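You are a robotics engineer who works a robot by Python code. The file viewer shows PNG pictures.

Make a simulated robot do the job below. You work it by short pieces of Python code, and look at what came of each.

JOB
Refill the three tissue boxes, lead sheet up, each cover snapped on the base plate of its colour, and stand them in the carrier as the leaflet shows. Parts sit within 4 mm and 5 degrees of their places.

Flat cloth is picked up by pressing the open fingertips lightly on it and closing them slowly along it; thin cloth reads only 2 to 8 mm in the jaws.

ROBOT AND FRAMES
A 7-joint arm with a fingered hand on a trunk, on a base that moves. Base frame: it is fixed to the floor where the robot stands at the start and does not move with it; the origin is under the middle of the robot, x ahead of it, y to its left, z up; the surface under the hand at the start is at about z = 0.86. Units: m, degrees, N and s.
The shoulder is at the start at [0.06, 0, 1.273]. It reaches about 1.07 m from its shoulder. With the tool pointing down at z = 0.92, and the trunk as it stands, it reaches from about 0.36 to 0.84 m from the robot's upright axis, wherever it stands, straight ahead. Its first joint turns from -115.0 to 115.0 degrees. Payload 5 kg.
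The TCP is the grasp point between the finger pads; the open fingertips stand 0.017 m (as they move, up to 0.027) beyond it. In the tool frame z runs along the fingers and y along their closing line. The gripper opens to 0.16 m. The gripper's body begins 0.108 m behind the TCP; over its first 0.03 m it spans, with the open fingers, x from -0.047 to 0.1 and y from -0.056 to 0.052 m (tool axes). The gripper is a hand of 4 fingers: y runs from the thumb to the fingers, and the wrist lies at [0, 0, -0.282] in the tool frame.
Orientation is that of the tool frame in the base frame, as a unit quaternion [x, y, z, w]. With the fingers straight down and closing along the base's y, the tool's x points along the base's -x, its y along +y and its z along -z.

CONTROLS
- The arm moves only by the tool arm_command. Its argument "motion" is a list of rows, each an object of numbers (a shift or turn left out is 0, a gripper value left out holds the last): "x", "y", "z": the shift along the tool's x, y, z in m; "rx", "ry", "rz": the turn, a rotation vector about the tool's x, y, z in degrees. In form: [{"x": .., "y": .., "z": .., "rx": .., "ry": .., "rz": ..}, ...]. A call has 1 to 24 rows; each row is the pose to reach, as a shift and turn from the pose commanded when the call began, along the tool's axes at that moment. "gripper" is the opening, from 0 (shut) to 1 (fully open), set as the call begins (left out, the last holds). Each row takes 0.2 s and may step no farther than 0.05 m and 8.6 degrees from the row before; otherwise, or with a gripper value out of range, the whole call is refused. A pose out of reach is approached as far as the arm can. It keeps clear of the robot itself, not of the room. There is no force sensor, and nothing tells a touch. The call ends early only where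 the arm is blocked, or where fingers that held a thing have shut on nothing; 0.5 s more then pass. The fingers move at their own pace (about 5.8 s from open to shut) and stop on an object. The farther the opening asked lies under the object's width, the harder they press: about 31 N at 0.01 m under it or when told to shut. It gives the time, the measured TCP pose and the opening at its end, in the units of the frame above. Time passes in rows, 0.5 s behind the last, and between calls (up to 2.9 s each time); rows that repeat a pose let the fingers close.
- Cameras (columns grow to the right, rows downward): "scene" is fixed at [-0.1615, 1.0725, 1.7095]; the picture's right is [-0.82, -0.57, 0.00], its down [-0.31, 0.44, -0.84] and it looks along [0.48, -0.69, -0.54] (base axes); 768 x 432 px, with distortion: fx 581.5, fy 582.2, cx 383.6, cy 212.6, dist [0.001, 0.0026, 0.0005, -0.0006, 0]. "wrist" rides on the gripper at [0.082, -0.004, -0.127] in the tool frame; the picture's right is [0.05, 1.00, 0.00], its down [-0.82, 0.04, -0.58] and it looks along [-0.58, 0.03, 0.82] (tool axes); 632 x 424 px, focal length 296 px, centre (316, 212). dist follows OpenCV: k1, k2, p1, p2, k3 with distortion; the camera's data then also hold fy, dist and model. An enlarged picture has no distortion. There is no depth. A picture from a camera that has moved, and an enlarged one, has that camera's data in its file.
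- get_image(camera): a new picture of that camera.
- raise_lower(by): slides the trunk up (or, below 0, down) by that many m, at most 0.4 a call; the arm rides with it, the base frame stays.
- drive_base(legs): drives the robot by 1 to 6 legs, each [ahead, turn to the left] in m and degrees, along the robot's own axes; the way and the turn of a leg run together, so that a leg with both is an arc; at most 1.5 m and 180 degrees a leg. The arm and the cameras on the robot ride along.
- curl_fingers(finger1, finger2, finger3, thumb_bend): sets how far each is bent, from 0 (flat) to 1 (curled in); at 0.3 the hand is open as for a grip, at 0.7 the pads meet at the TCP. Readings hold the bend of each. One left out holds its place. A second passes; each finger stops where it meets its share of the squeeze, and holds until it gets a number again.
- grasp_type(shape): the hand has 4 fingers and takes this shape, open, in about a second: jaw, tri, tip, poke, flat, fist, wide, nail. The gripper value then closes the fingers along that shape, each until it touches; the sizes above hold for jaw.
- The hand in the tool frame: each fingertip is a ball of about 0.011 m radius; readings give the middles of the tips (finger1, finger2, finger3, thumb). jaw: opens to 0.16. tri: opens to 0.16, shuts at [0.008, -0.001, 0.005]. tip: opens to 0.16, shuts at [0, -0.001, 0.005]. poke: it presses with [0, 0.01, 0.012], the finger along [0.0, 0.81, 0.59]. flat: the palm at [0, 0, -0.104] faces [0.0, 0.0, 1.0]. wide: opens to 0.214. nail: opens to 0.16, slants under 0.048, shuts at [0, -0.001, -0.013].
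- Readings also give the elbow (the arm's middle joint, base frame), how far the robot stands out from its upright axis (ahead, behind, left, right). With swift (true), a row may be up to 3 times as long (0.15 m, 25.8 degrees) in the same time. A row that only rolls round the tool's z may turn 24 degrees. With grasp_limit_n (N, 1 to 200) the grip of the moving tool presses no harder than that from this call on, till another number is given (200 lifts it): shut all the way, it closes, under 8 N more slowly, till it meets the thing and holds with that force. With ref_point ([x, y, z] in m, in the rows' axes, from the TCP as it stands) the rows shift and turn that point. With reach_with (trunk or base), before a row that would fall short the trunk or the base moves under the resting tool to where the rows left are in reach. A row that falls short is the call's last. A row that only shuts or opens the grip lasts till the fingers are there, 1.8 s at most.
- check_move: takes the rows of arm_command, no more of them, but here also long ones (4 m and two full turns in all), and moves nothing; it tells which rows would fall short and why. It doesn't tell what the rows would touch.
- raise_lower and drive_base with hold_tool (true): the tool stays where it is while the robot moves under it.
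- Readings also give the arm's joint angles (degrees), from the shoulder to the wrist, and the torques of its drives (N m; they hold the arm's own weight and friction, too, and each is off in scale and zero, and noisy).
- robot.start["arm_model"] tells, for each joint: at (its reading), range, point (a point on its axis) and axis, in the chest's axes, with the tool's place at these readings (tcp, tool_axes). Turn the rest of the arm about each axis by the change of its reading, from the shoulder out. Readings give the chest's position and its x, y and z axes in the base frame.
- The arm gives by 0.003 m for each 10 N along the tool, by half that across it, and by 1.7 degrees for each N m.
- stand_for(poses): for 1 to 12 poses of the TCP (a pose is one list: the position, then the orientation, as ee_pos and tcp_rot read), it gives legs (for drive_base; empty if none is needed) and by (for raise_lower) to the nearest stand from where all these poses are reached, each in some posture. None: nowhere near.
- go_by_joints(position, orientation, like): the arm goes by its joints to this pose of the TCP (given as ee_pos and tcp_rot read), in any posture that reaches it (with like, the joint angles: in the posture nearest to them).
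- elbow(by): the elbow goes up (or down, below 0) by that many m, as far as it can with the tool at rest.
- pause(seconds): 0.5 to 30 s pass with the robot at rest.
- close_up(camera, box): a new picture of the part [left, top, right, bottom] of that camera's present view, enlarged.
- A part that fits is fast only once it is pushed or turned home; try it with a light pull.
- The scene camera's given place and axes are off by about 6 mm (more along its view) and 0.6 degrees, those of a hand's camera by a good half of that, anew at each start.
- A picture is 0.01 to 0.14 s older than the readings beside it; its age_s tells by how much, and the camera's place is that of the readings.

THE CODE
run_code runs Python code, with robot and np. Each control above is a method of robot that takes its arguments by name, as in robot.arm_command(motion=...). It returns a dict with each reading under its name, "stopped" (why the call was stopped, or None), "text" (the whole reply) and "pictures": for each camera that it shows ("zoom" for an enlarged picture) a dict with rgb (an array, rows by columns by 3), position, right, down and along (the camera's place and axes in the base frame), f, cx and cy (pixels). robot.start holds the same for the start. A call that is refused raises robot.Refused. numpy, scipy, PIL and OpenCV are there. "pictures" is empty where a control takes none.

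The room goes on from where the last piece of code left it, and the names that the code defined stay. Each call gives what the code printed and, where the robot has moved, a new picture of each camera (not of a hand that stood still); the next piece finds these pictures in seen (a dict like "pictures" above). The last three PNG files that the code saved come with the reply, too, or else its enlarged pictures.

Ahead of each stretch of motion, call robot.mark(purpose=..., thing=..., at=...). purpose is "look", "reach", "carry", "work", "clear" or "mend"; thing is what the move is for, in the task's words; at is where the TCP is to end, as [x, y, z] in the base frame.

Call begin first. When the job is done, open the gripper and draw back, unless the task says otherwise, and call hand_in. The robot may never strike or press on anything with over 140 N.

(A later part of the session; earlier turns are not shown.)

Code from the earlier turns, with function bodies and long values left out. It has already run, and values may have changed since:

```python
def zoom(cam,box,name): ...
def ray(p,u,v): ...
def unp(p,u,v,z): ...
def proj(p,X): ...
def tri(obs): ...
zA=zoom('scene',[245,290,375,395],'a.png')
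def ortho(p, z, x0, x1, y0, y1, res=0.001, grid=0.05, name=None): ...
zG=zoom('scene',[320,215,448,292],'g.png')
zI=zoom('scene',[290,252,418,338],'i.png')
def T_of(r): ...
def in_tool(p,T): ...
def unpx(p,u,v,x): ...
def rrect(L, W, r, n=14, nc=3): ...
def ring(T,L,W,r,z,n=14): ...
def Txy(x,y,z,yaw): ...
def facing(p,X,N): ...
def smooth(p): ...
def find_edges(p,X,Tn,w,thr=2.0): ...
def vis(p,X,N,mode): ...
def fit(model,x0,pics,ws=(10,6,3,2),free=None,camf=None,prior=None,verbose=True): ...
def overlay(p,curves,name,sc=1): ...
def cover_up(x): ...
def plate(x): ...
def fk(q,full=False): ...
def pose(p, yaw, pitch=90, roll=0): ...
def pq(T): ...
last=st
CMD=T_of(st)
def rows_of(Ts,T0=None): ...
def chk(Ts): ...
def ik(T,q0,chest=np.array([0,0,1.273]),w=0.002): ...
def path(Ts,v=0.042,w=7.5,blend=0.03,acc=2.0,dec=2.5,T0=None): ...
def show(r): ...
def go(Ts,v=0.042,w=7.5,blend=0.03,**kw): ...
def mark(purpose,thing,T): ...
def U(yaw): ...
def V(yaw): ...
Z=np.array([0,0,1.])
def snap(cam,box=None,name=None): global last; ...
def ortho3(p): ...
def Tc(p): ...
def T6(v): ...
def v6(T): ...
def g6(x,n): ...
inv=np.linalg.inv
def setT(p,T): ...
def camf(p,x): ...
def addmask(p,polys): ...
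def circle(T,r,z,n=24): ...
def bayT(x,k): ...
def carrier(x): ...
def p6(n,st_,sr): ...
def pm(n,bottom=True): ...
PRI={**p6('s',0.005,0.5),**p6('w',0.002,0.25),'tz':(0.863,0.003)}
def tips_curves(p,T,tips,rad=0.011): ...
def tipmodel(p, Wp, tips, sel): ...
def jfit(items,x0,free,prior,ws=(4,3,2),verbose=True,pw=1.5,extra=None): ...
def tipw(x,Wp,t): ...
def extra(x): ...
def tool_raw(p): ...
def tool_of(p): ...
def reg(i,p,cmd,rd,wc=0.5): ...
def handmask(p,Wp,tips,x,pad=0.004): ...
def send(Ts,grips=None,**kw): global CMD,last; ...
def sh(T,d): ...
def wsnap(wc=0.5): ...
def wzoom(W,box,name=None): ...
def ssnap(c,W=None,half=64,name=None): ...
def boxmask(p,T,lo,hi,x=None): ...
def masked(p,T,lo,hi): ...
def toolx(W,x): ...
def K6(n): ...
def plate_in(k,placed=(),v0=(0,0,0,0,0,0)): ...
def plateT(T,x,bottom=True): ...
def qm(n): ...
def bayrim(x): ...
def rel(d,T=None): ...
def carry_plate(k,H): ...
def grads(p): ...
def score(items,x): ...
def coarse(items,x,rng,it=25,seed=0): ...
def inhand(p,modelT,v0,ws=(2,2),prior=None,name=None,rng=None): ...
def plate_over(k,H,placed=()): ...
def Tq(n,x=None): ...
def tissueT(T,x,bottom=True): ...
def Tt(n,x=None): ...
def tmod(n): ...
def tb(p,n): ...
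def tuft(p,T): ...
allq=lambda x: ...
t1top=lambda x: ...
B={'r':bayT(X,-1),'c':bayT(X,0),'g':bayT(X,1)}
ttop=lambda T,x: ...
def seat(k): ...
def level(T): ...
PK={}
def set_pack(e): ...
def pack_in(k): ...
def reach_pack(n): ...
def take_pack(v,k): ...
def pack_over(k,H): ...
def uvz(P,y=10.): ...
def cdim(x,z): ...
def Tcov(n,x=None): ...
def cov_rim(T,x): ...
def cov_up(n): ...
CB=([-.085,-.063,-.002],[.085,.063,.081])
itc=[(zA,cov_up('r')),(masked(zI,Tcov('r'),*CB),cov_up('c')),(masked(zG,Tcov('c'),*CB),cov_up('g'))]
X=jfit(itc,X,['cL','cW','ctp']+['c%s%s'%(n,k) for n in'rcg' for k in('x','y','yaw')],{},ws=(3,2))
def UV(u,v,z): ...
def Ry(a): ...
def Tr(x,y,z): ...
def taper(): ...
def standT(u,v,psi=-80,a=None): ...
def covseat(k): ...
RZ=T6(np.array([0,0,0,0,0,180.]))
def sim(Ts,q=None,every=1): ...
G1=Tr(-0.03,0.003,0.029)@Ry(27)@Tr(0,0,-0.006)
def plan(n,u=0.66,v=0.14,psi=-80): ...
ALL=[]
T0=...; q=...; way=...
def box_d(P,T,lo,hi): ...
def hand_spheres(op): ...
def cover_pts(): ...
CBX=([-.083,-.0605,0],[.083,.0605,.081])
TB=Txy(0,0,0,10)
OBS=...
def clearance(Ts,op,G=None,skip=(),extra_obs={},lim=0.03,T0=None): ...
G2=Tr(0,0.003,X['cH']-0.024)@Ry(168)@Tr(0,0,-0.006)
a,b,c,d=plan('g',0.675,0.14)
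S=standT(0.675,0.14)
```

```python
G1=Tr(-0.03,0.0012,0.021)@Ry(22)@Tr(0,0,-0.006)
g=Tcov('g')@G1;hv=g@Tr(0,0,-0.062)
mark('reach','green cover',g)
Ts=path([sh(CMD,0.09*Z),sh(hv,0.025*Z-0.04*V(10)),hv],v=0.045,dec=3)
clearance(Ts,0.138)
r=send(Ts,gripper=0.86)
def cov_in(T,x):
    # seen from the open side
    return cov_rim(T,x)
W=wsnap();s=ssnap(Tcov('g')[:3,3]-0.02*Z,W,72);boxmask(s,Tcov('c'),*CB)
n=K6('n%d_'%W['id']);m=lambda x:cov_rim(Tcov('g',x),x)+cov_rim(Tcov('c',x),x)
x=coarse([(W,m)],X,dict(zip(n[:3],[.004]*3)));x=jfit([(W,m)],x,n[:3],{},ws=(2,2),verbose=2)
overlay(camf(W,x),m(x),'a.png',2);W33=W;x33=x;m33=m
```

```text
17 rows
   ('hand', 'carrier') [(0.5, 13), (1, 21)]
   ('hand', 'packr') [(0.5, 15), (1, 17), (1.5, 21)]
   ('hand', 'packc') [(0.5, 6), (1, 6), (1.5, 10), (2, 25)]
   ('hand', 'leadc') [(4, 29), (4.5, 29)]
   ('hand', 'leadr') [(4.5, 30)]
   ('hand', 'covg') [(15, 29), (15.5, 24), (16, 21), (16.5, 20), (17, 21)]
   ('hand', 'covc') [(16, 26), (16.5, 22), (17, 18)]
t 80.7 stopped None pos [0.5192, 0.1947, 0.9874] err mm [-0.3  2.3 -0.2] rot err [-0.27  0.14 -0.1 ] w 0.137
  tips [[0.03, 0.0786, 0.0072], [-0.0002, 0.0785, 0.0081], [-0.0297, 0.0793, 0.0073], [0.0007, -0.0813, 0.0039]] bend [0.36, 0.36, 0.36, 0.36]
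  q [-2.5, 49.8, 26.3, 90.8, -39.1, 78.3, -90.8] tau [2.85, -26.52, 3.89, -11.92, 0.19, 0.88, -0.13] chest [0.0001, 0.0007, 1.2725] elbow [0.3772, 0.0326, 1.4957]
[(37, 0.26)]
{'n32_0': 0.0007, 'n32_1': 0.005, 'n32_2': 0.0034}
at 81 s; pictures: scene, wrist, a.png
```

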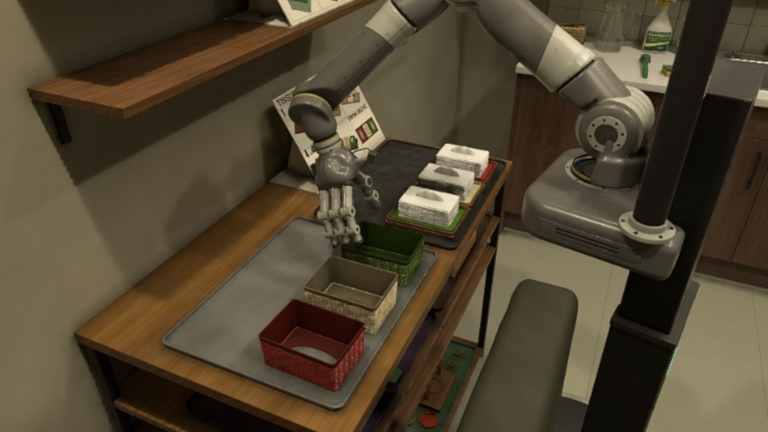

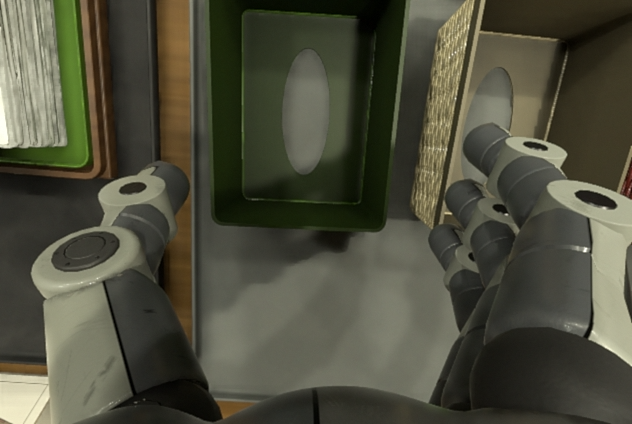

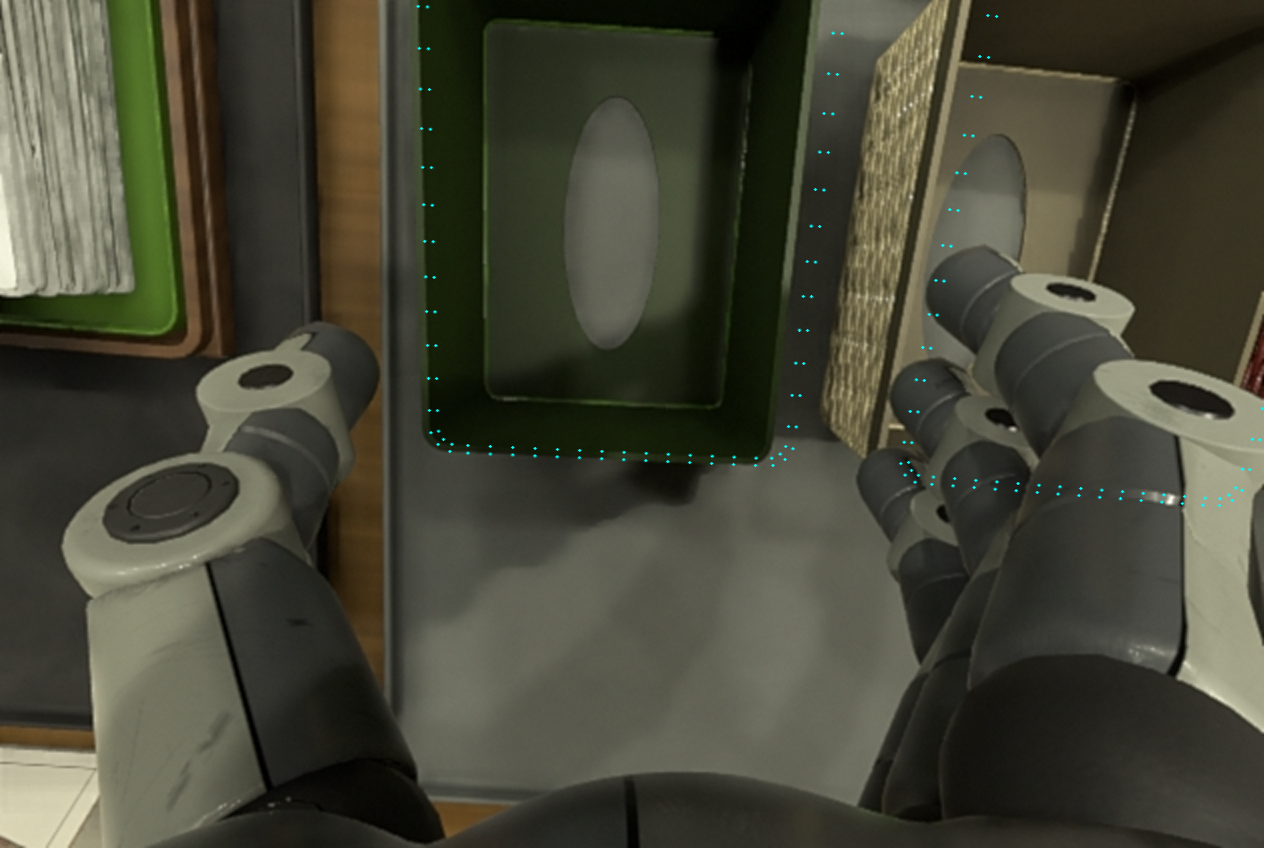

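```python
q=camf(W33,X)
print('far-right corner',tri([(q,211.5,224),(camf(zG,X),254,27)]))
print('far-left corner',tri([(q,385,232.5),(camf(zG,X),133,177)]))
print('cream far-right',tri([(q,432,231),(camf(zI,X),264,15)]))
print('inner floor far right',tri([(q,243.5,199.5),(camf(zG,X),262,172)]))
print('floor',[ (inv(Tcov('g'))@np.r_[unp(q,*uv,0.867),1])[:3] for uv in[(242,10),(376,16),(361,204),(243.5,199.5)]])
print('oval',[ (inv(Tcov('g'))@np.r_[unp(q,*uv,0.867),1])[:3] for uv in[(308,48),(303,175),(282.5,113),(329.5,113)]])
wa=wzoom(W33,[195,0,465,240],'a.png')
```

```text
far-right corner (array([0.5665, 0.1286, 0.9376]), [array([0.1, 0.4]), array([0.7, 0.1])])
far-left corner (array([0.539 , 0.2476, 0.9386]), [array([-0.1, -0.7]), array([-1.2, -0.5])])
cream far-right (array([0.5329, 0.2829, 0.9362]), [array([1. , 4.5]), array([6.9, 2.8])])
inner floor far right (array([0.5604, 0.1339, 0.8664]), [array([-0.1, -0.2]), array([-0.4, -0. ])])
floor [array([ 0.074 , -0.0651,  0.0785]), array([0.0759, 0.0441, 0.0785]), array([-0.0815,  0.0451,  0.0785]), array([-0.0824, -0.0648,  0.0785])]
oval [array([ 0.049 , -0.0105,  0.0785]), array([-0.057 , -0.0104,  0.0785]), array([-0.0038, -0.0305,  0.0785]), array([-0.0017,  0.0106,  0.0785])]
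at 81 s; pictures: a.png
```

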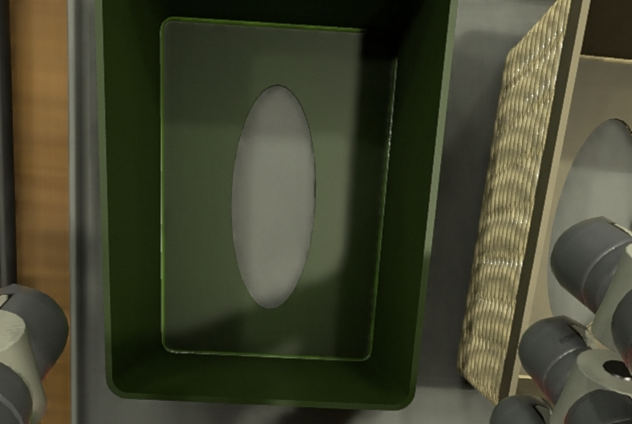

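```python
def oval(T,a,b,z,n=28):
    t=np.arange(n)/n*2*np.pi;P=np.c_[a*np.cos(t),b*np.sin(t),np.full(n,z)];N=np.c_[b*np.cos(t),a*np.sin(t),0*t];N/=np.linalg.norm(N,axis=1)[:,None]
    return P@T[:3,:3].T+T[:3,3],N@T[:3,:3].T,np.c_[-N[:,1],N[:,0],0*t]@T[:3,:3].T
for n,zz in(('r',zA),('c',zI),('g',zG)):
    q=camf(zz,X);c=unp(q,*proj(q,Tcov(n)[:3,3])[0],0.9382);X.update({'c%sx'%n:c[0],'c%sy'%n:c[1]})
X.update(cH=0.9382-X['tz'],ctp=0.003,cL=0.1665,cW=0.122,oa=0.053,ob=0.0205)
def cov_in(T,x):return cov_rim(T,x)+[(*oval(T,x['oa'],x['ob'],x['cH']-0.0015),'all')]
m33=lambda x:cov_in(Tcov('g',x),x)+cov_in(Tcov('c',x),x)
n=K6('n%d_'%W33['id'])
Wq=masked(W33,PK['g'],[-.072,-.047,-.002],[.072,.047,.05])
CK=['cL','cW','cr','ct','cH','ctp','cb','oa','ob']+['c%s%s'%(n_,k) for n_ in'rcg' for k in('x','y','yaw')]
X=jfit(itc+[(wa,m33),(W33,m33),(Wq,allq)],X,CK+n,PRI,ws=(5,3,2),verbose=2)
overlay(camf(wa,X),m33(X),'a.png',2);overlay(camf(zA,X),cov_up('r')(X),'b.png',2)
print(v6(inv(toolx(W33,X))@Tcov('g')@G1))
```

```text
[(193, 0.23), (179, 0.2), (185, 0.02), (146, 0.23), (147, 0.25), (42, 0.26)]
{'cL': 0.1672, 'cW': 0.1221, 'cr': 0.0087, 'ct': 0.0026, 'cH': 0.0738, 'ctp': 0.003, 'cb': 0.0093, 'oa': 0.0526, 'ob': 0.0204, 'crx': 0.4109, 'cry': 0.4886, 'cryaw': 8.8019, 'ccx': 0.4413, 'ccy': 0.3296, 'ccyaw': 10.769, 'cgx': 0.4716, 'cgy': 0.1704, 'cgyaw': 12.7915, 'n32_0': -0.0002, 'n32_1': 0.0005, 'n32_2': 0.0006, 'n32_3': -0.0091, 'n32_4': -0.0011, 'n32_5': 0.0021}
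[-0.006  -0.0107  0.067  -0.0535 -0.1901  0.0214]
at 81 s; pictures: a.png, b.png
```

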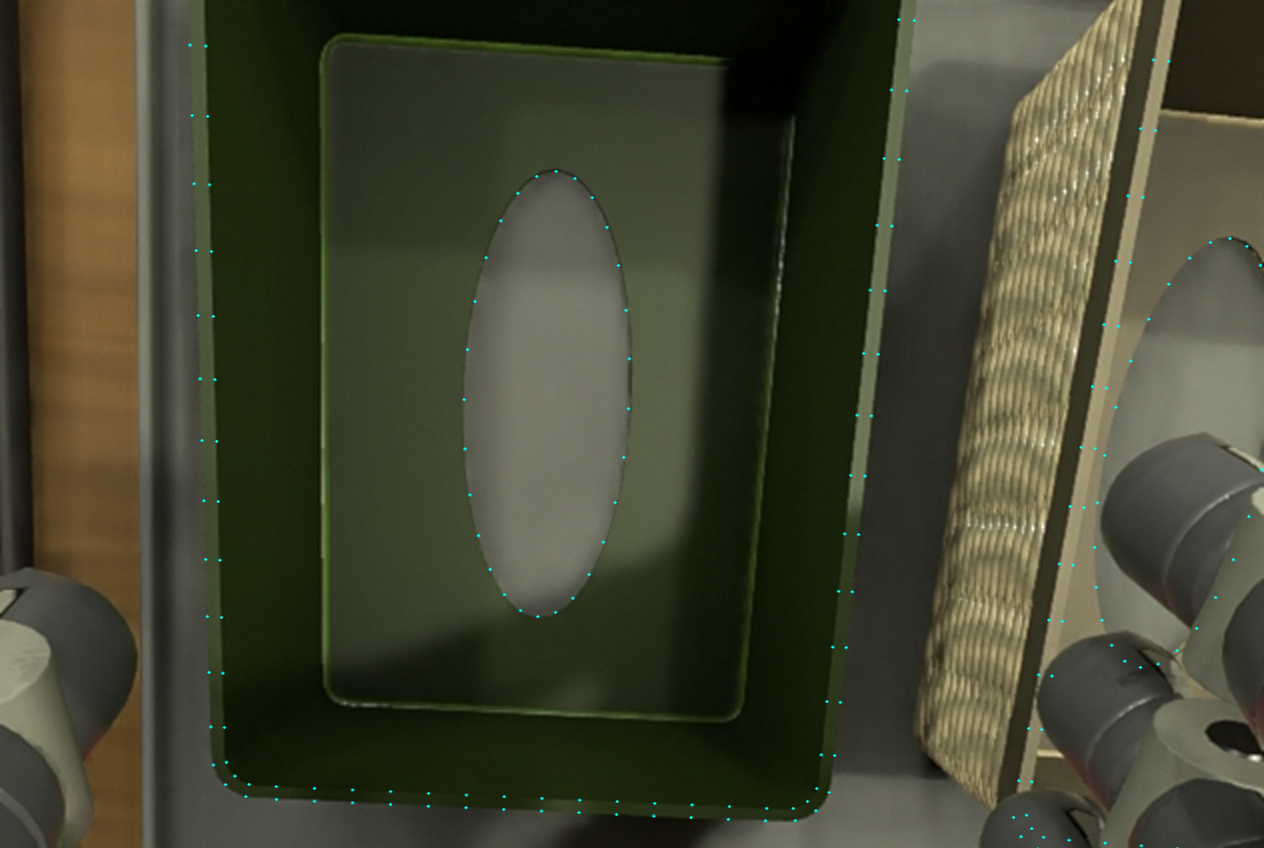

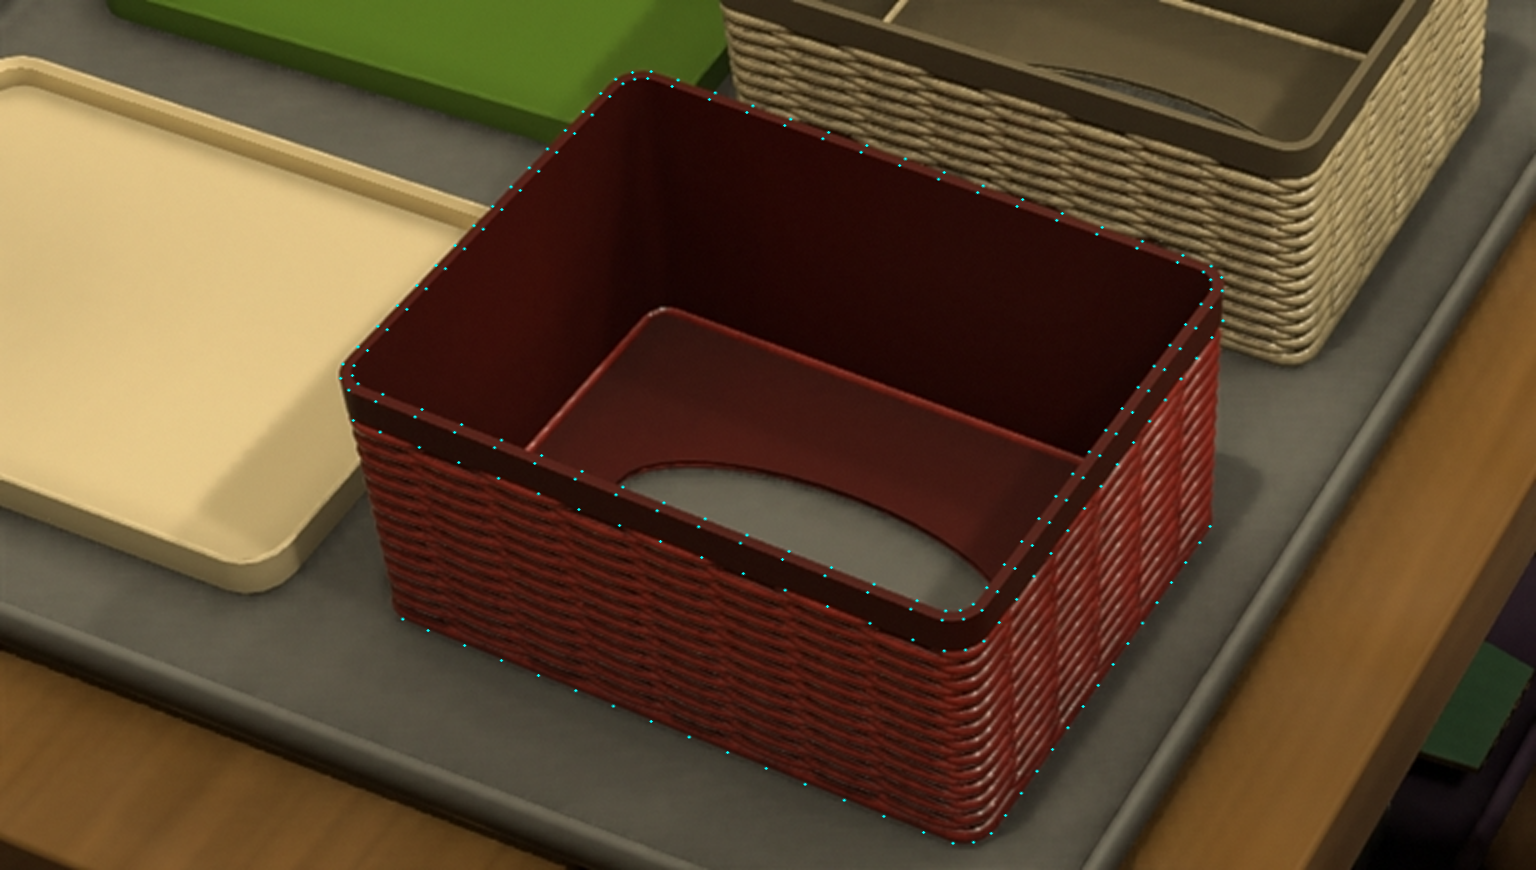

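```python
CBX=([-.0836,-.061,0],[.0836,.061,.074]);CB=([-.086,-.063,-.002],[.086,.063,.076])
for k in 'rcg':OBS['cov'+k]=(Tcov(k),*CBX)
def cmd_for(Tdes,Tact):
    # command that puts the measured tool at Tdes (position offset only)
    T=Tdes.copy();T[:3,3]+=CMD[:3,3]-Tact[:3,3];return T
g=cmd_for(Tcov('g')@G1,toolx(W33,X));mark('reach','green cover',g)
Ts=path([g@Tr(0,0,-0.05),g],v=0.02,blend=0.012);clearance(Ts,0.137)
r=send(Ts)
W=wsnap();n=K6('n%d_'%W['id'])
x=coarse([(W,m33)],X,dict(zip(n[:3],[.003]*3)));x=jfit([(W,m33)],x,n[:3],{},ws=(2,2),verbose=2)
overlay(camf(W,x),m33(x),'a.png',1.5);print(v6(inv(toolx(W,x))@Tcov('g')@G1))
s=ssnap(Tcov('g')[:3,3],W,72,'b.png')
```

```text
6 rows
   ('hand', 'covc') ((0.5, 19), (2.5, 7), (6, 7), [(2, 10), (2.5, 7), (3, 7), (3.5, 7), (4, 7), (4.5, 7), (5, 7), (5.5, 7), (6, 7)])
   ('hand', 'covg') ((0.5, 28), (5, 2), (6, 2), [(2.5, 8), (3, 7), (3.5, 5), (4, 4), (4.5, 3), (5, 2), (5.5, 2), (6, 2)])
   ('hand', 'table') [(6, 29)]
t 82.3 stopped None pos [0.5023, 0.1779, 0.9242] err mm [-0.3  0.4  0.9] rot err [-0.25  0.14 -0.13] w 0.137
  tips [[0.03, 0.0786, 0.0072], [-0.0002, 0.0785, 0.0081], [-0.0297, 0.0793, 0.0073], [0.0007, -0.0813, 0.0039]] bend [0.36, 0.36, 0.36, 0.36]
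  q [-1.9, 54.2, 24.9, 94.4, -38.6, 69.1, -86.9] tau [3.17, -28.29, 3.74, -9.4, 0.28, 0.82, 0.0] chest [0.0002, 0.0007, 1.2725] elbow [0.3914, 0.0284, 1.469]
[(114, 0.28)]
{'n33_0': 0.0, 'n33_1': 0.0003, 'n33_2': -0.0}
[-0.0007  0.0008  0.0009 -0.0638 -0.2573  0.0496]
at 82 s; pictures: scene, wrist, a.png, b.png
```

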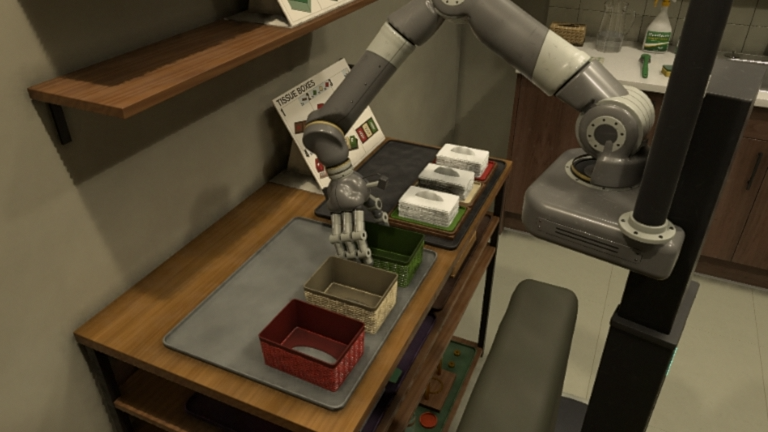

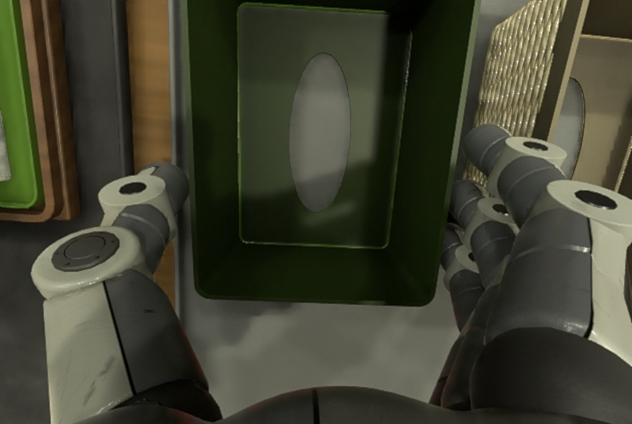

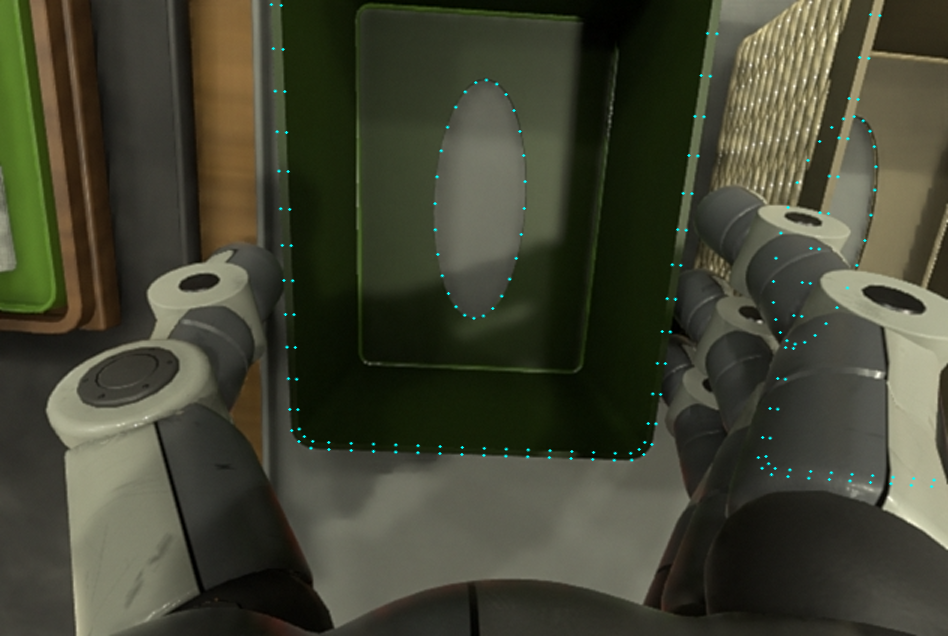

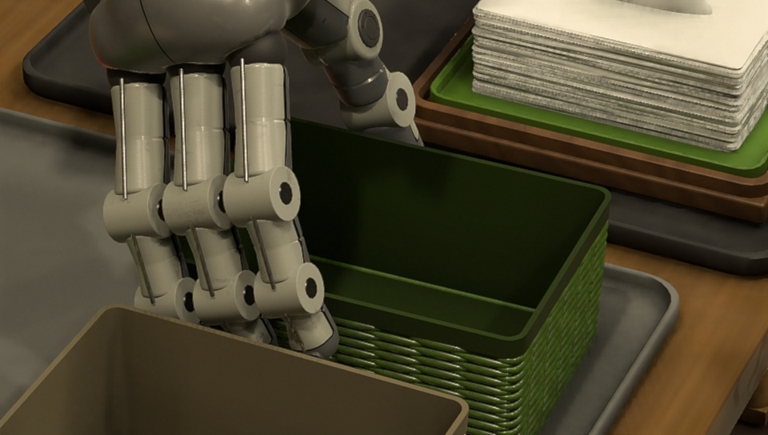

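```python
r=send([CMD],gripper=0.55,grasp_limit_n=18)
def held(W,G,modelT,pics=(),rng=None,name=None,prior={},ws=(2,2)):
    # pose of a held cover in the tool frame; G is the tool in the cover frame
    n=K6('n%d_'%W['id'])
    TT=lambda x:toolx(W,x)@inv(G)@T6(g6(x,'h'))
    m=lambda x:modelT(TT(x),x)
    its=[(W,m)]+[(p,(lambda f:lambda x:f(TT(x),x))(f)) for p,f in pics]
    x=coarse(its,X,rng or dict(h0=.003,h1=.005,h2=.003,h3=1.5,h4=1.5,h5=1.5),it=45)
    x=jfit(its,x,K6('h')+(n if pics else []),{**PRI,**prior},ws=ws,verbose=2)
    if name:
        overlay(camf(W,x),m(x),name,1.5)
        for i,(p,f) in enumerate(its[1:]):overlay(camf(p,x),f(x),'s%d.png'%i,1.5)
    return inv(inv(G)@T6(g6(x,'h'))),x
W=wsnap();Ga,x=held(W,G1,cov_in,name='a.png');print(v6(Ga),v6(G1))
def stand_path(Ga,S,hover=0.012):
    C0=CMD@inv(Ga);y0=np.degrees(np.arctan2(-C0[1,0],-C0[0,0]));psi=np.degrees(np.arctan2(S[1,2],S[0,2]))
    mid=pose((C0[:3,3]+S[:3,3])/2*[1,1,0]+1.04*Z+0.025*U(10),(y0+psi)/2,46)
    return path([sh(pose(C0[:3,3],y0,85),0.07*Z+0.02*U(10))@Ga,mid@Ga,sh(S,0.04*Z)@Ga,sh(S,hover*Z)@Ga],v=0.04,w=7.8,dec=3)
S=standT(0.675,0.14);Ts=stand_path(Ga,S);clearance(Ts,0.118,Ga,['covg']);_=chk(Ts)
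```

```text
t 83.6 stopped None pos [0.5025, 0.178, 0.9245] err mm [-0.1  0.5  1.2] rot err [-0.24  0.02 -0.13] w 0.1172
  tips [[0.0308, 0.0682, 0.0072], [-0.0003, 0.0676, 0.0068], [-0.0298, 0.0656, 0.0071], [0.0001, -0.0712, 0.0054]] bend [0.41, 0.42, 0.42, 0.4]
  q [-1.9, 54.1, 24.9, 94.4, -38.6, 69.0, -86.9] tau [2.51, -27.71, 3.72, -10.06, 0.11, 0.82, -0.24] chest [0.0001, 0.0007, 1.2725] elbow [0.393, 0.0278, 1.4707]
[(82, 0.25)]
{'h0': -0.0003, 'h1': -0.0002, 'h2': 0.0016, 'h3': 0.2215, 'h4': -0.0679, 'h5': 0.1375}
[-0.032   0.0016  0.0139 -0.1924 22.0679 -0.1783] [-0.0322  0.0012  0.0154  0.     22.      0.    ]
21 rows
   ('cover', 'table') [(0.5, 4), (1, 11), (1.5, 25), (19.5, 25), (20, 18), (20.5, 15), (21, 12)]
   ('hand', 'covc') [(0.5, 16), (1, 16), (1.5, 17), (2, 22)]
   ('cover', 'covc') ((5.5, 28), (8, 18), (9.5, 29), [])
every row is in reach
fingertips at the last pose, as now bent (base frame): [[0.71, 0.259, 0.963], [0.711, 0.246, 0.99], [0.712, 0.234, 1.017], [0.575, 0.224, 0.991]]
at 84 s; pictures: scene, wrist, a.png
```

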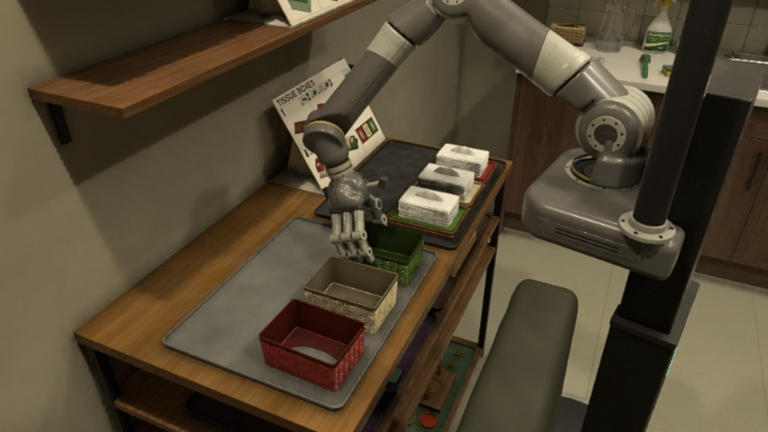

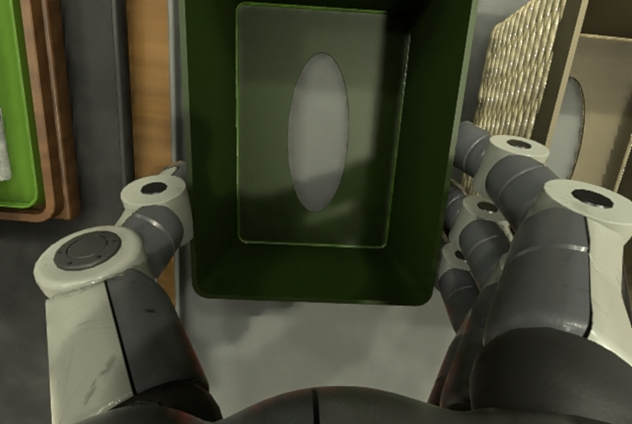

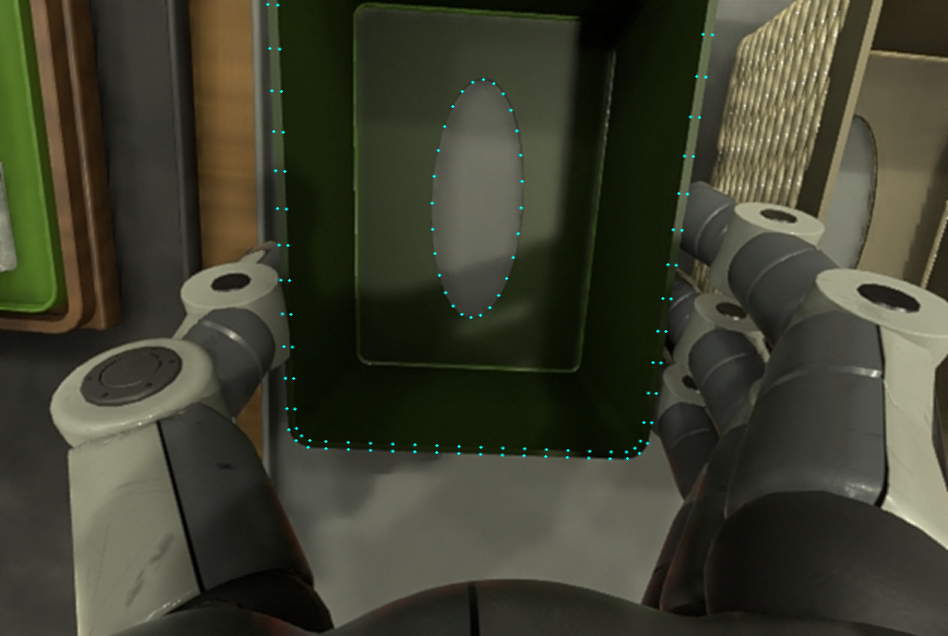

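```python
def stand_path(Ga,S,hover=0.015,zm=1.05):
    C0=CMD@inv(Ga);y0=np.degrees(np.arctan2(-C0[1,0],-C0[0,0]));psi=np.degrees(np.arctan2(S[1,2],S[0,2]))
    mid=pose((C0[:3,3]+S[:3,3])/2*[1,1,0]+zm*Z+0.025*U(10),(y0+psi)/2,46)
    return path([sh(pose(C0[:3,3],y0,85),0.075*Z+0.02*U(10))@Ga,mid@Ga,sh(S,0.045*Z)@Ga,sh(S,hover*Z)@Ga],v=0.04,w=7.8,dec=3)
Ts=stand_path(Ga,S);mark('carry','green cover',S@Ga)
r=send(Ts)
W=wsnap();C=tool_of(W)@inv(Ga);s=ssnap(C[:3,3],W,72)
Ga,x=held(W,Ga,cov_in,[(s,cov_rim)],name='a.png',rng=dict(h0=.004,h1=.004,h2=.004,h3=1.5,h4=3,h5=1.5))
C=toolx(W,x)@inv(Ga);print(v6(Ga),'vs stand',v6(inv(S)@C))
def feet(C):return np.array([(C@[cdim(X,z)[0]/2,y,z,1])[2]-X['tz'] for z in(X['cb'],X['cH']) for y in(-.05,.05)])
print('feet',feet(C))
```

```text
t 88.2 stopped None pos [0.6439, 0.2408, 0.9957] err mm [-0.7  0.5  1. ] rot err [-0.01  0.33 -0.07] w 0.115
  tips [[0.0299, 0.0661, 0.0072], [0.0009, 0.0668, 0.0059], [-0.0299, 0.0668, 0.0065], [-0.0002, -0.0731, 0.005]] bend [0.42, 0.42, 0.42, 0.41]
  q [-51.4, 80.0, -22.0, 47.5, -68.2, 113.1, 2.0] tau [1.54, -34.91, -3.58, -12.47, -2.33, 0.16, -0.03] chest [0.0003, 0.0009, 1.2725] elbow [0.3151, 0.2931, 1.3049]
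[(88, 0.52), (66, 0.18)]
{'h0': -0.0005, 'h1': -0.0006, 'h2': 0.0001, 'h3': -0.173, 'h4': -0.1331, 'h5': -0.0623, 'n35_0': -0.001, 'n35_1': 0.0005, 'n35_2': -0.0, 'n35_3': 0.002, 'n35_4': -0.0038, 'n35_5': -0.0016}
[-0.0315  0.0021  0.0139 -0.0337 22.2011 -0.0832] vs stand [-0.0172 -0.0004 -0.0007 -0.1528  0.1178 -0.065 ]
feet [0.0172 0.0171 0.0171 0.017 ]
at 88 s; pictures: scene, wrist, a.png, s0.png
```

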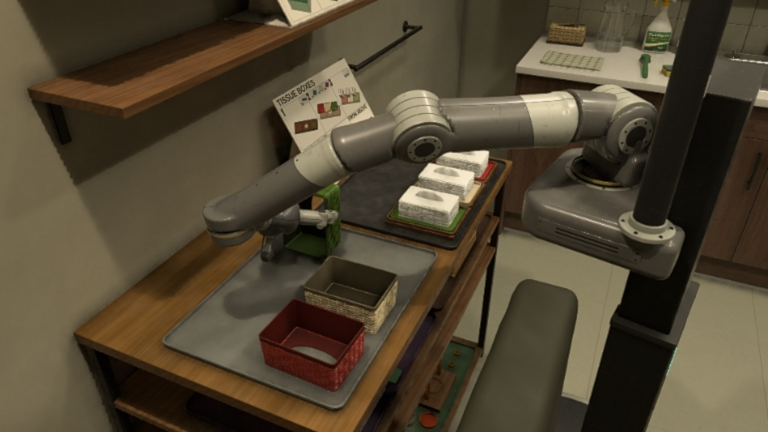

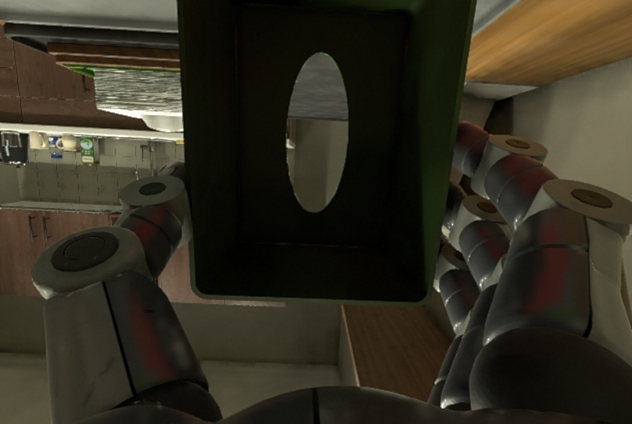

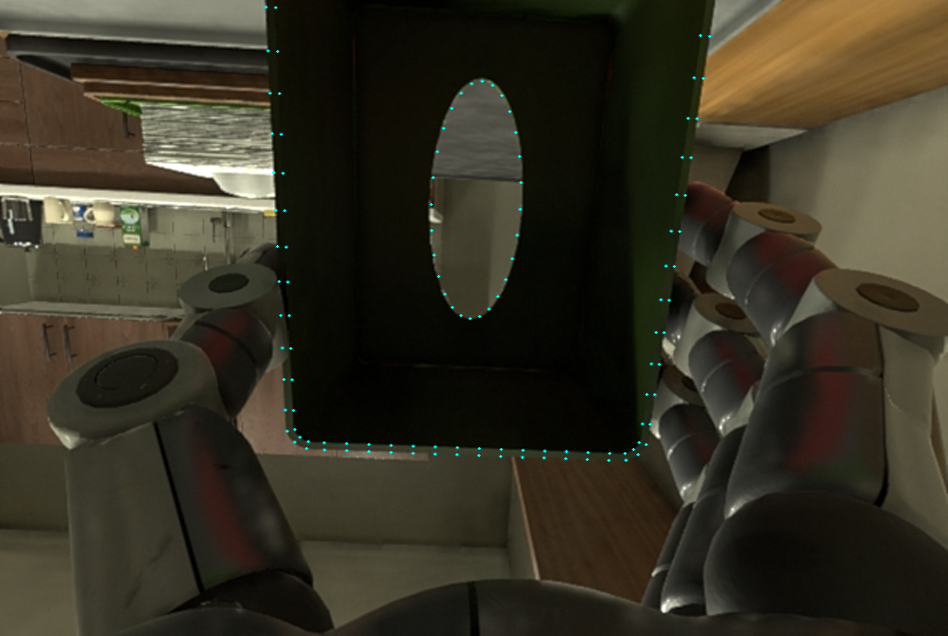

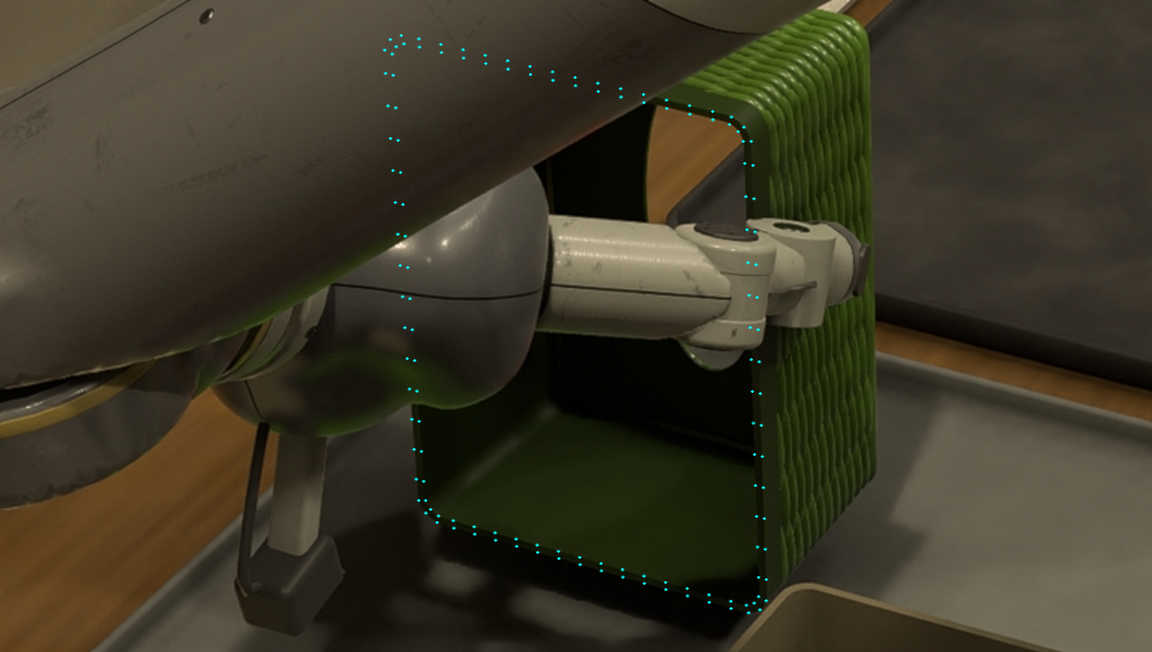

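```python
h=feet(C).min()
r=send([sh(CMD,-h*f*Z) for f in(0.4,0.75,0.93,1.01)])
mark('clear','green cover',CMD)
r=send([CMD],gripper=0.92)
W=wsnap();C=tool_of(W)@inv(Ga);s=ssnap(C[:3,3],W,72)
Gs,x=held(W,Ga,cov_in,[(s,cov_rim)],name='a.png',rng=dict(h0=.004,h1=.004,h2=.006,h3=2.5,h4=4,h5=1.5))
C=toolx(W,x)@inv(Gs);print('vs stand',v6(inv(S)@C),'feet',feet(C))
```

```text
t 89.3 stopped None pos [0.6435, 0.2403, 0.9789] err mm [-1.1  0.   1.3] rot err [-0.24  0.33 -0.12] w 0.1146
  tips [[0.0299, 0.0661, 0.0072], [0.0009, 0.0668, 0.0059], [-0.0299, 0.0668, 0.0065], [-0.0002, -0.0731, 0.005]] bend [0.42, 0.42, 0.42, 0.41]
  q [-51.0, 82.2, -21.8, 45.6, -67.9, 113.0, 2.6] tau [2.23, -32.69, -3.19, -13.33, -2.2, 0.31, -0.23] chest [-0.0, 0.0008, 1.2725] elbow [0.3178, 0.2932, 1.2904]
t 90.7 stopped None pos [0.6435, 0.2401, 0.9788] err mm [-1.1 -0.2  1.2] rot err [-0.12  0.22 -0.11] w 0.1477
  tips [[0.03, 0.0844, 0.0076], [0.0004, 0.0841, 0.0075], [-0.0305, 0.0842, 0.008], [-0.0001, -0.0869, 0.0045]] bend [0.33, 0.33, 0.33, 0.33]
  q [-51.0, 82.2, -21.8, 45.6, -67.9, 113.0, 2.5] tau [2.38, -33.88, -3.59, -13.3, -2.16, 0.21, 0.04] chest [0.0001, 0.0008, 1.2725] elbow [0.3178, 0.2932, 1.2904]
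[(105, 0.3), (59, 0.3)]
{'h0': 0.0007, 'h1': -0.0, 'h2': -0.0009, 'h3': 0.1431, 'h4': -0.4748, 'h5': 0.1811, 'n36_0': -0.0005, 'n36_1': 0.0003, 'n36_2': 0.0, 'n36_3': 0.0021, 'n36_4': -0.0032, 'n36_5': -0.0025}
vs stand [ 0.0015 -0.0008 -0.0008 -0.128  -0.3601  0.0436] feet [-0.0014 -0.0014 -0.001  -0.001 ]
at 91 s; pictures: scene, wrist, a.png, s0.png
```

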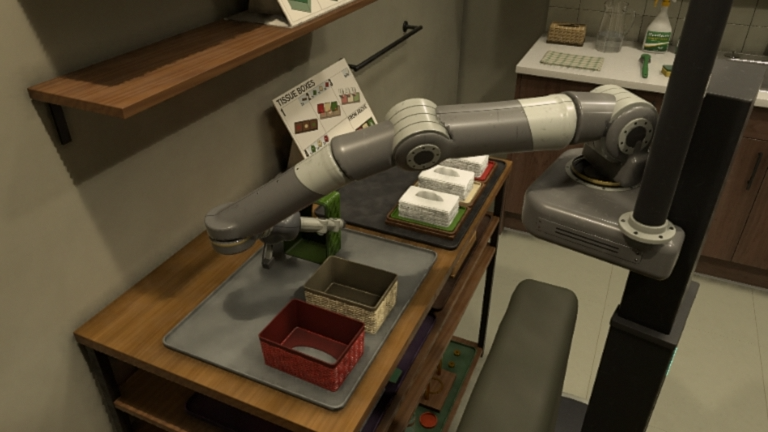

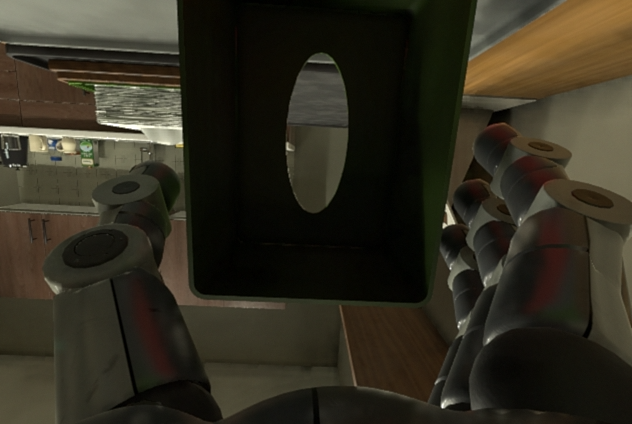

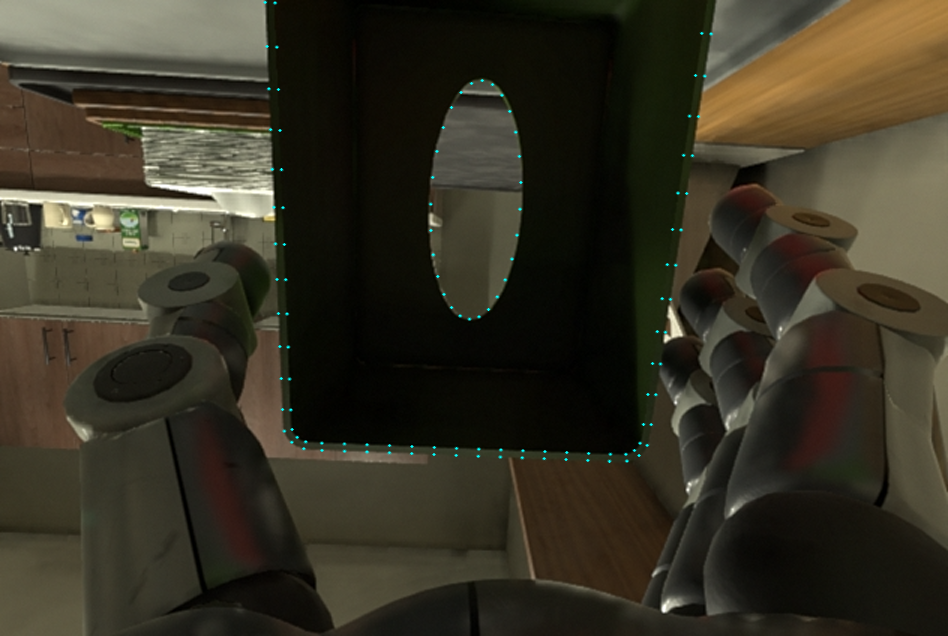

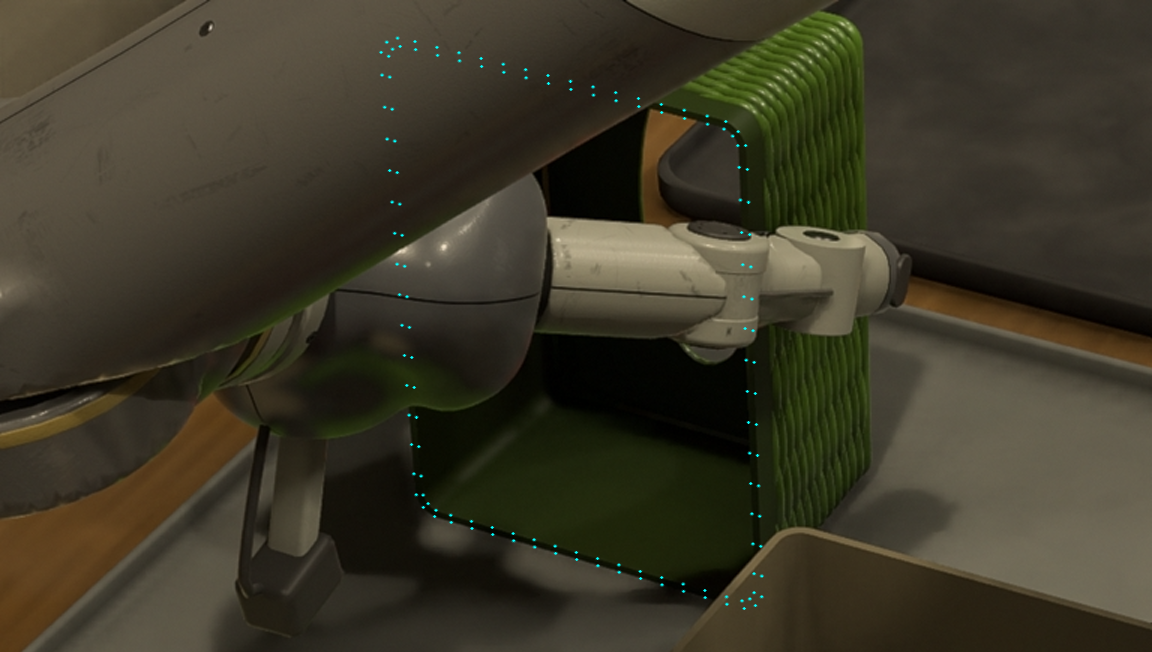

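```python
G2=Tr(0,0.002,X['cH']-0.019)@Ry(172)@Tr(0,0,-0.006)
def swing_path(Cs):
    psi=np.degrees(np.arctan2(Cs[1,2],Cs[0,2]));Uh=U(psi-180);s0=Cs[:3,3]*[1,1,0];back=-0.015*U(10)
    way=[CMD@Tr(-0.008,0,-0.058),pose(s0+0.012*Uh+1.06*Z+back,psi,58),pose(s0-0.045*Uh+1.075*Z+back,psi,95),pose(s0-0.115*Uh+1.045*Z+back,psi,133),Cs@G2@Tr(0.012,0,-0.066),Cs@G2@Tr(0,0,-0.058)]
    return path(way,v=0.035,w=8.2,dec=2)
Cs=C.copy();Ts=swing_path(Cs)
clearance(Ts,0.147,None,['covg'],{'stand':(Cs,[-.084,-.12,0],[.084,.12,.074])},lim=0.04);rr=chk(Ts)
```

```text
22 rows
   ('hand', 'stand') ((0.5, -36), (0.5, -36), (22, 22), [(0.5, -36), (1, -32), (1.5, -20), (2, -7), (2.5, -3), (3, 3), (3.5, 4), (4, 7), (4.5, 8), (5, 6), (5.5, 7), (6, 9), (6.5, 10), (14, 11), (17.5, 11), (18, 11)])
every row is in reach
fingertips at the last pose, as now bent (base frame): [[0.743, 0.164, 0.981], [0.743, 0.162, 0.951], [0.744, 0.159, 0.922], [0.575, 0.129, 0.952]]
at 91 s; pictures: scene, wrist
```

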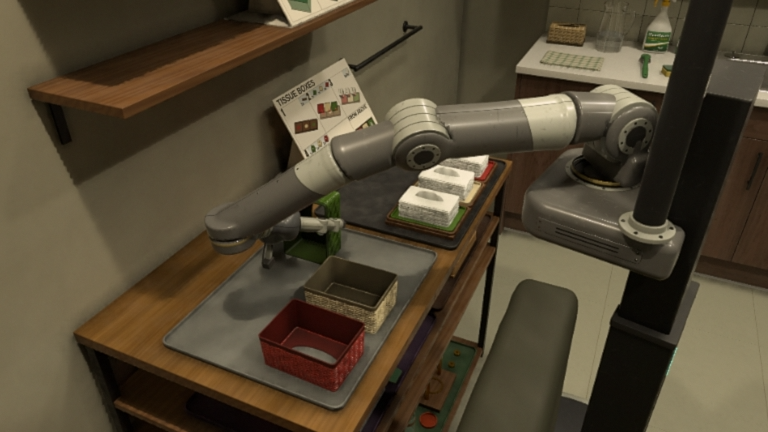

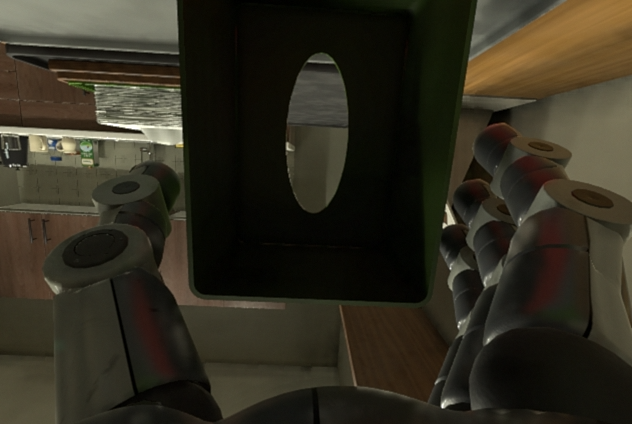

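```python
def swing_path(Cs):
    psi=np.degrees(np.arctan2(Cs[1,2],Cs[0,2]));Uh=U(psi-180);s0=Cs[:3,3]*[1,1,0];back=-0.005*U(10)
    way=[CMD@Tr(-0.008,0,-0.07),pose(s0+0.025*Uh+1.068*Z+back,psi,58),pose(s0-0.045*Uh+1.082*Z+back,psi,95),pose(s0-0.125*Uh+1.052*Z+back,psi,133),Cs@G2@Tr(0.012,0,-0.072),Cs@G2@Tr(0,0,-0.06)]
    return path(way,v=0.033,w=8.2,dec=2.2)
Ts=swing_path(Cs)
clearance(Ts,0.147,None,['covg'],{'stand':(Cs,[-.084,-.12,0],[.084,.12,.074])},lim=0.045)
mark('reach','green cover',Cs@G2)
r=send(Ts)
def cov_top(T,x):return [(*oval(T,x['oa'],x['ob'],x['cH']-0.0008),'all'),(*ring(T,*cdim(x,x['cH']),x['cr'],x['cH']-0.0015),'back')]
def cov_rimfront(T,x):return [(*ring(T,x['cL'],x['cW'],x['cr'],0),'front')]
W=wsnap();s=ssnap(Cs[:3,3],None,72);boxmask(s,Tcov('c'),*CB)
Gs,x=held(W,inv(Cs)@tool_of(W),cov_top,[(s,cov_rim)],name='a.png',rng=dict(h0=.003,h1=.003,h2=.003,h3=1,h4=1,h5=1))
C=toolx(W,x)@inv(Gs);print('vs before',v6(inv(Cs)@C),'feet',feet(C),'to go',v6(inv(Gs)@G2))
```

```text
23 rows
   ('hand', 'stand') ((0.5, -37), (0.5, -37), (23, 24), [(0.5, -37), (1, -32), (1.5, -20), (2, -7), (2.5, 2)])
   ('hand', 'table') [(23, 43)]
t 95.8 stopped None pos [0.6604, 0.1397, 0.9533] err mm [-2.2  2.2  1.9] rot err [ 0.04  0.2  -0.1 ] w 0.1482
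  tips [[0.03, 0.0844, 0.0076], [0.0004, 0.0841, 0.0075], [-0.0305, 0.0842, 0.008], [-0.0001, -0.0869, 0.0045]] bend [0.33, 0.33, 0.33, 0.33]
  q [30.4, 92.1, 37.8, 55.8, 0.4, 101.5, -73.7] tau [1.83, -29.7, 5.65, -6.22, 1.59, 1.61, -0.4] chest [0.001, -0.0011, 1.2729] elbow [0.4053, -0.1729, 1.2277]
[(69, 0.47), (122, 0.24)]
{'h0': -0.0007, 'h1': -0.0001, 'h2': -0.0006, 'h3': 0.0207, 'h4': -0.0533, 'h5': -0.0069, 'n37_0': -0.0003, 'n37_1': -0.0002, 'n37_2': -0.0, 'n37_3': 0.0018, 'n37_4': -0.003, 'n37_5': 0.0008}
vs before [-0.0004 -0.0003 -0.0006  0.019  -0.0563 -0.0079] feet [-0.001  -0.0009 -0.0005 -0.0005] to go [-0.0003  0.0009  0.0597 -0.1211 -0.3163  0.0033]
at 96 s; pictures: scene, wrist, a.png, s0.png
```

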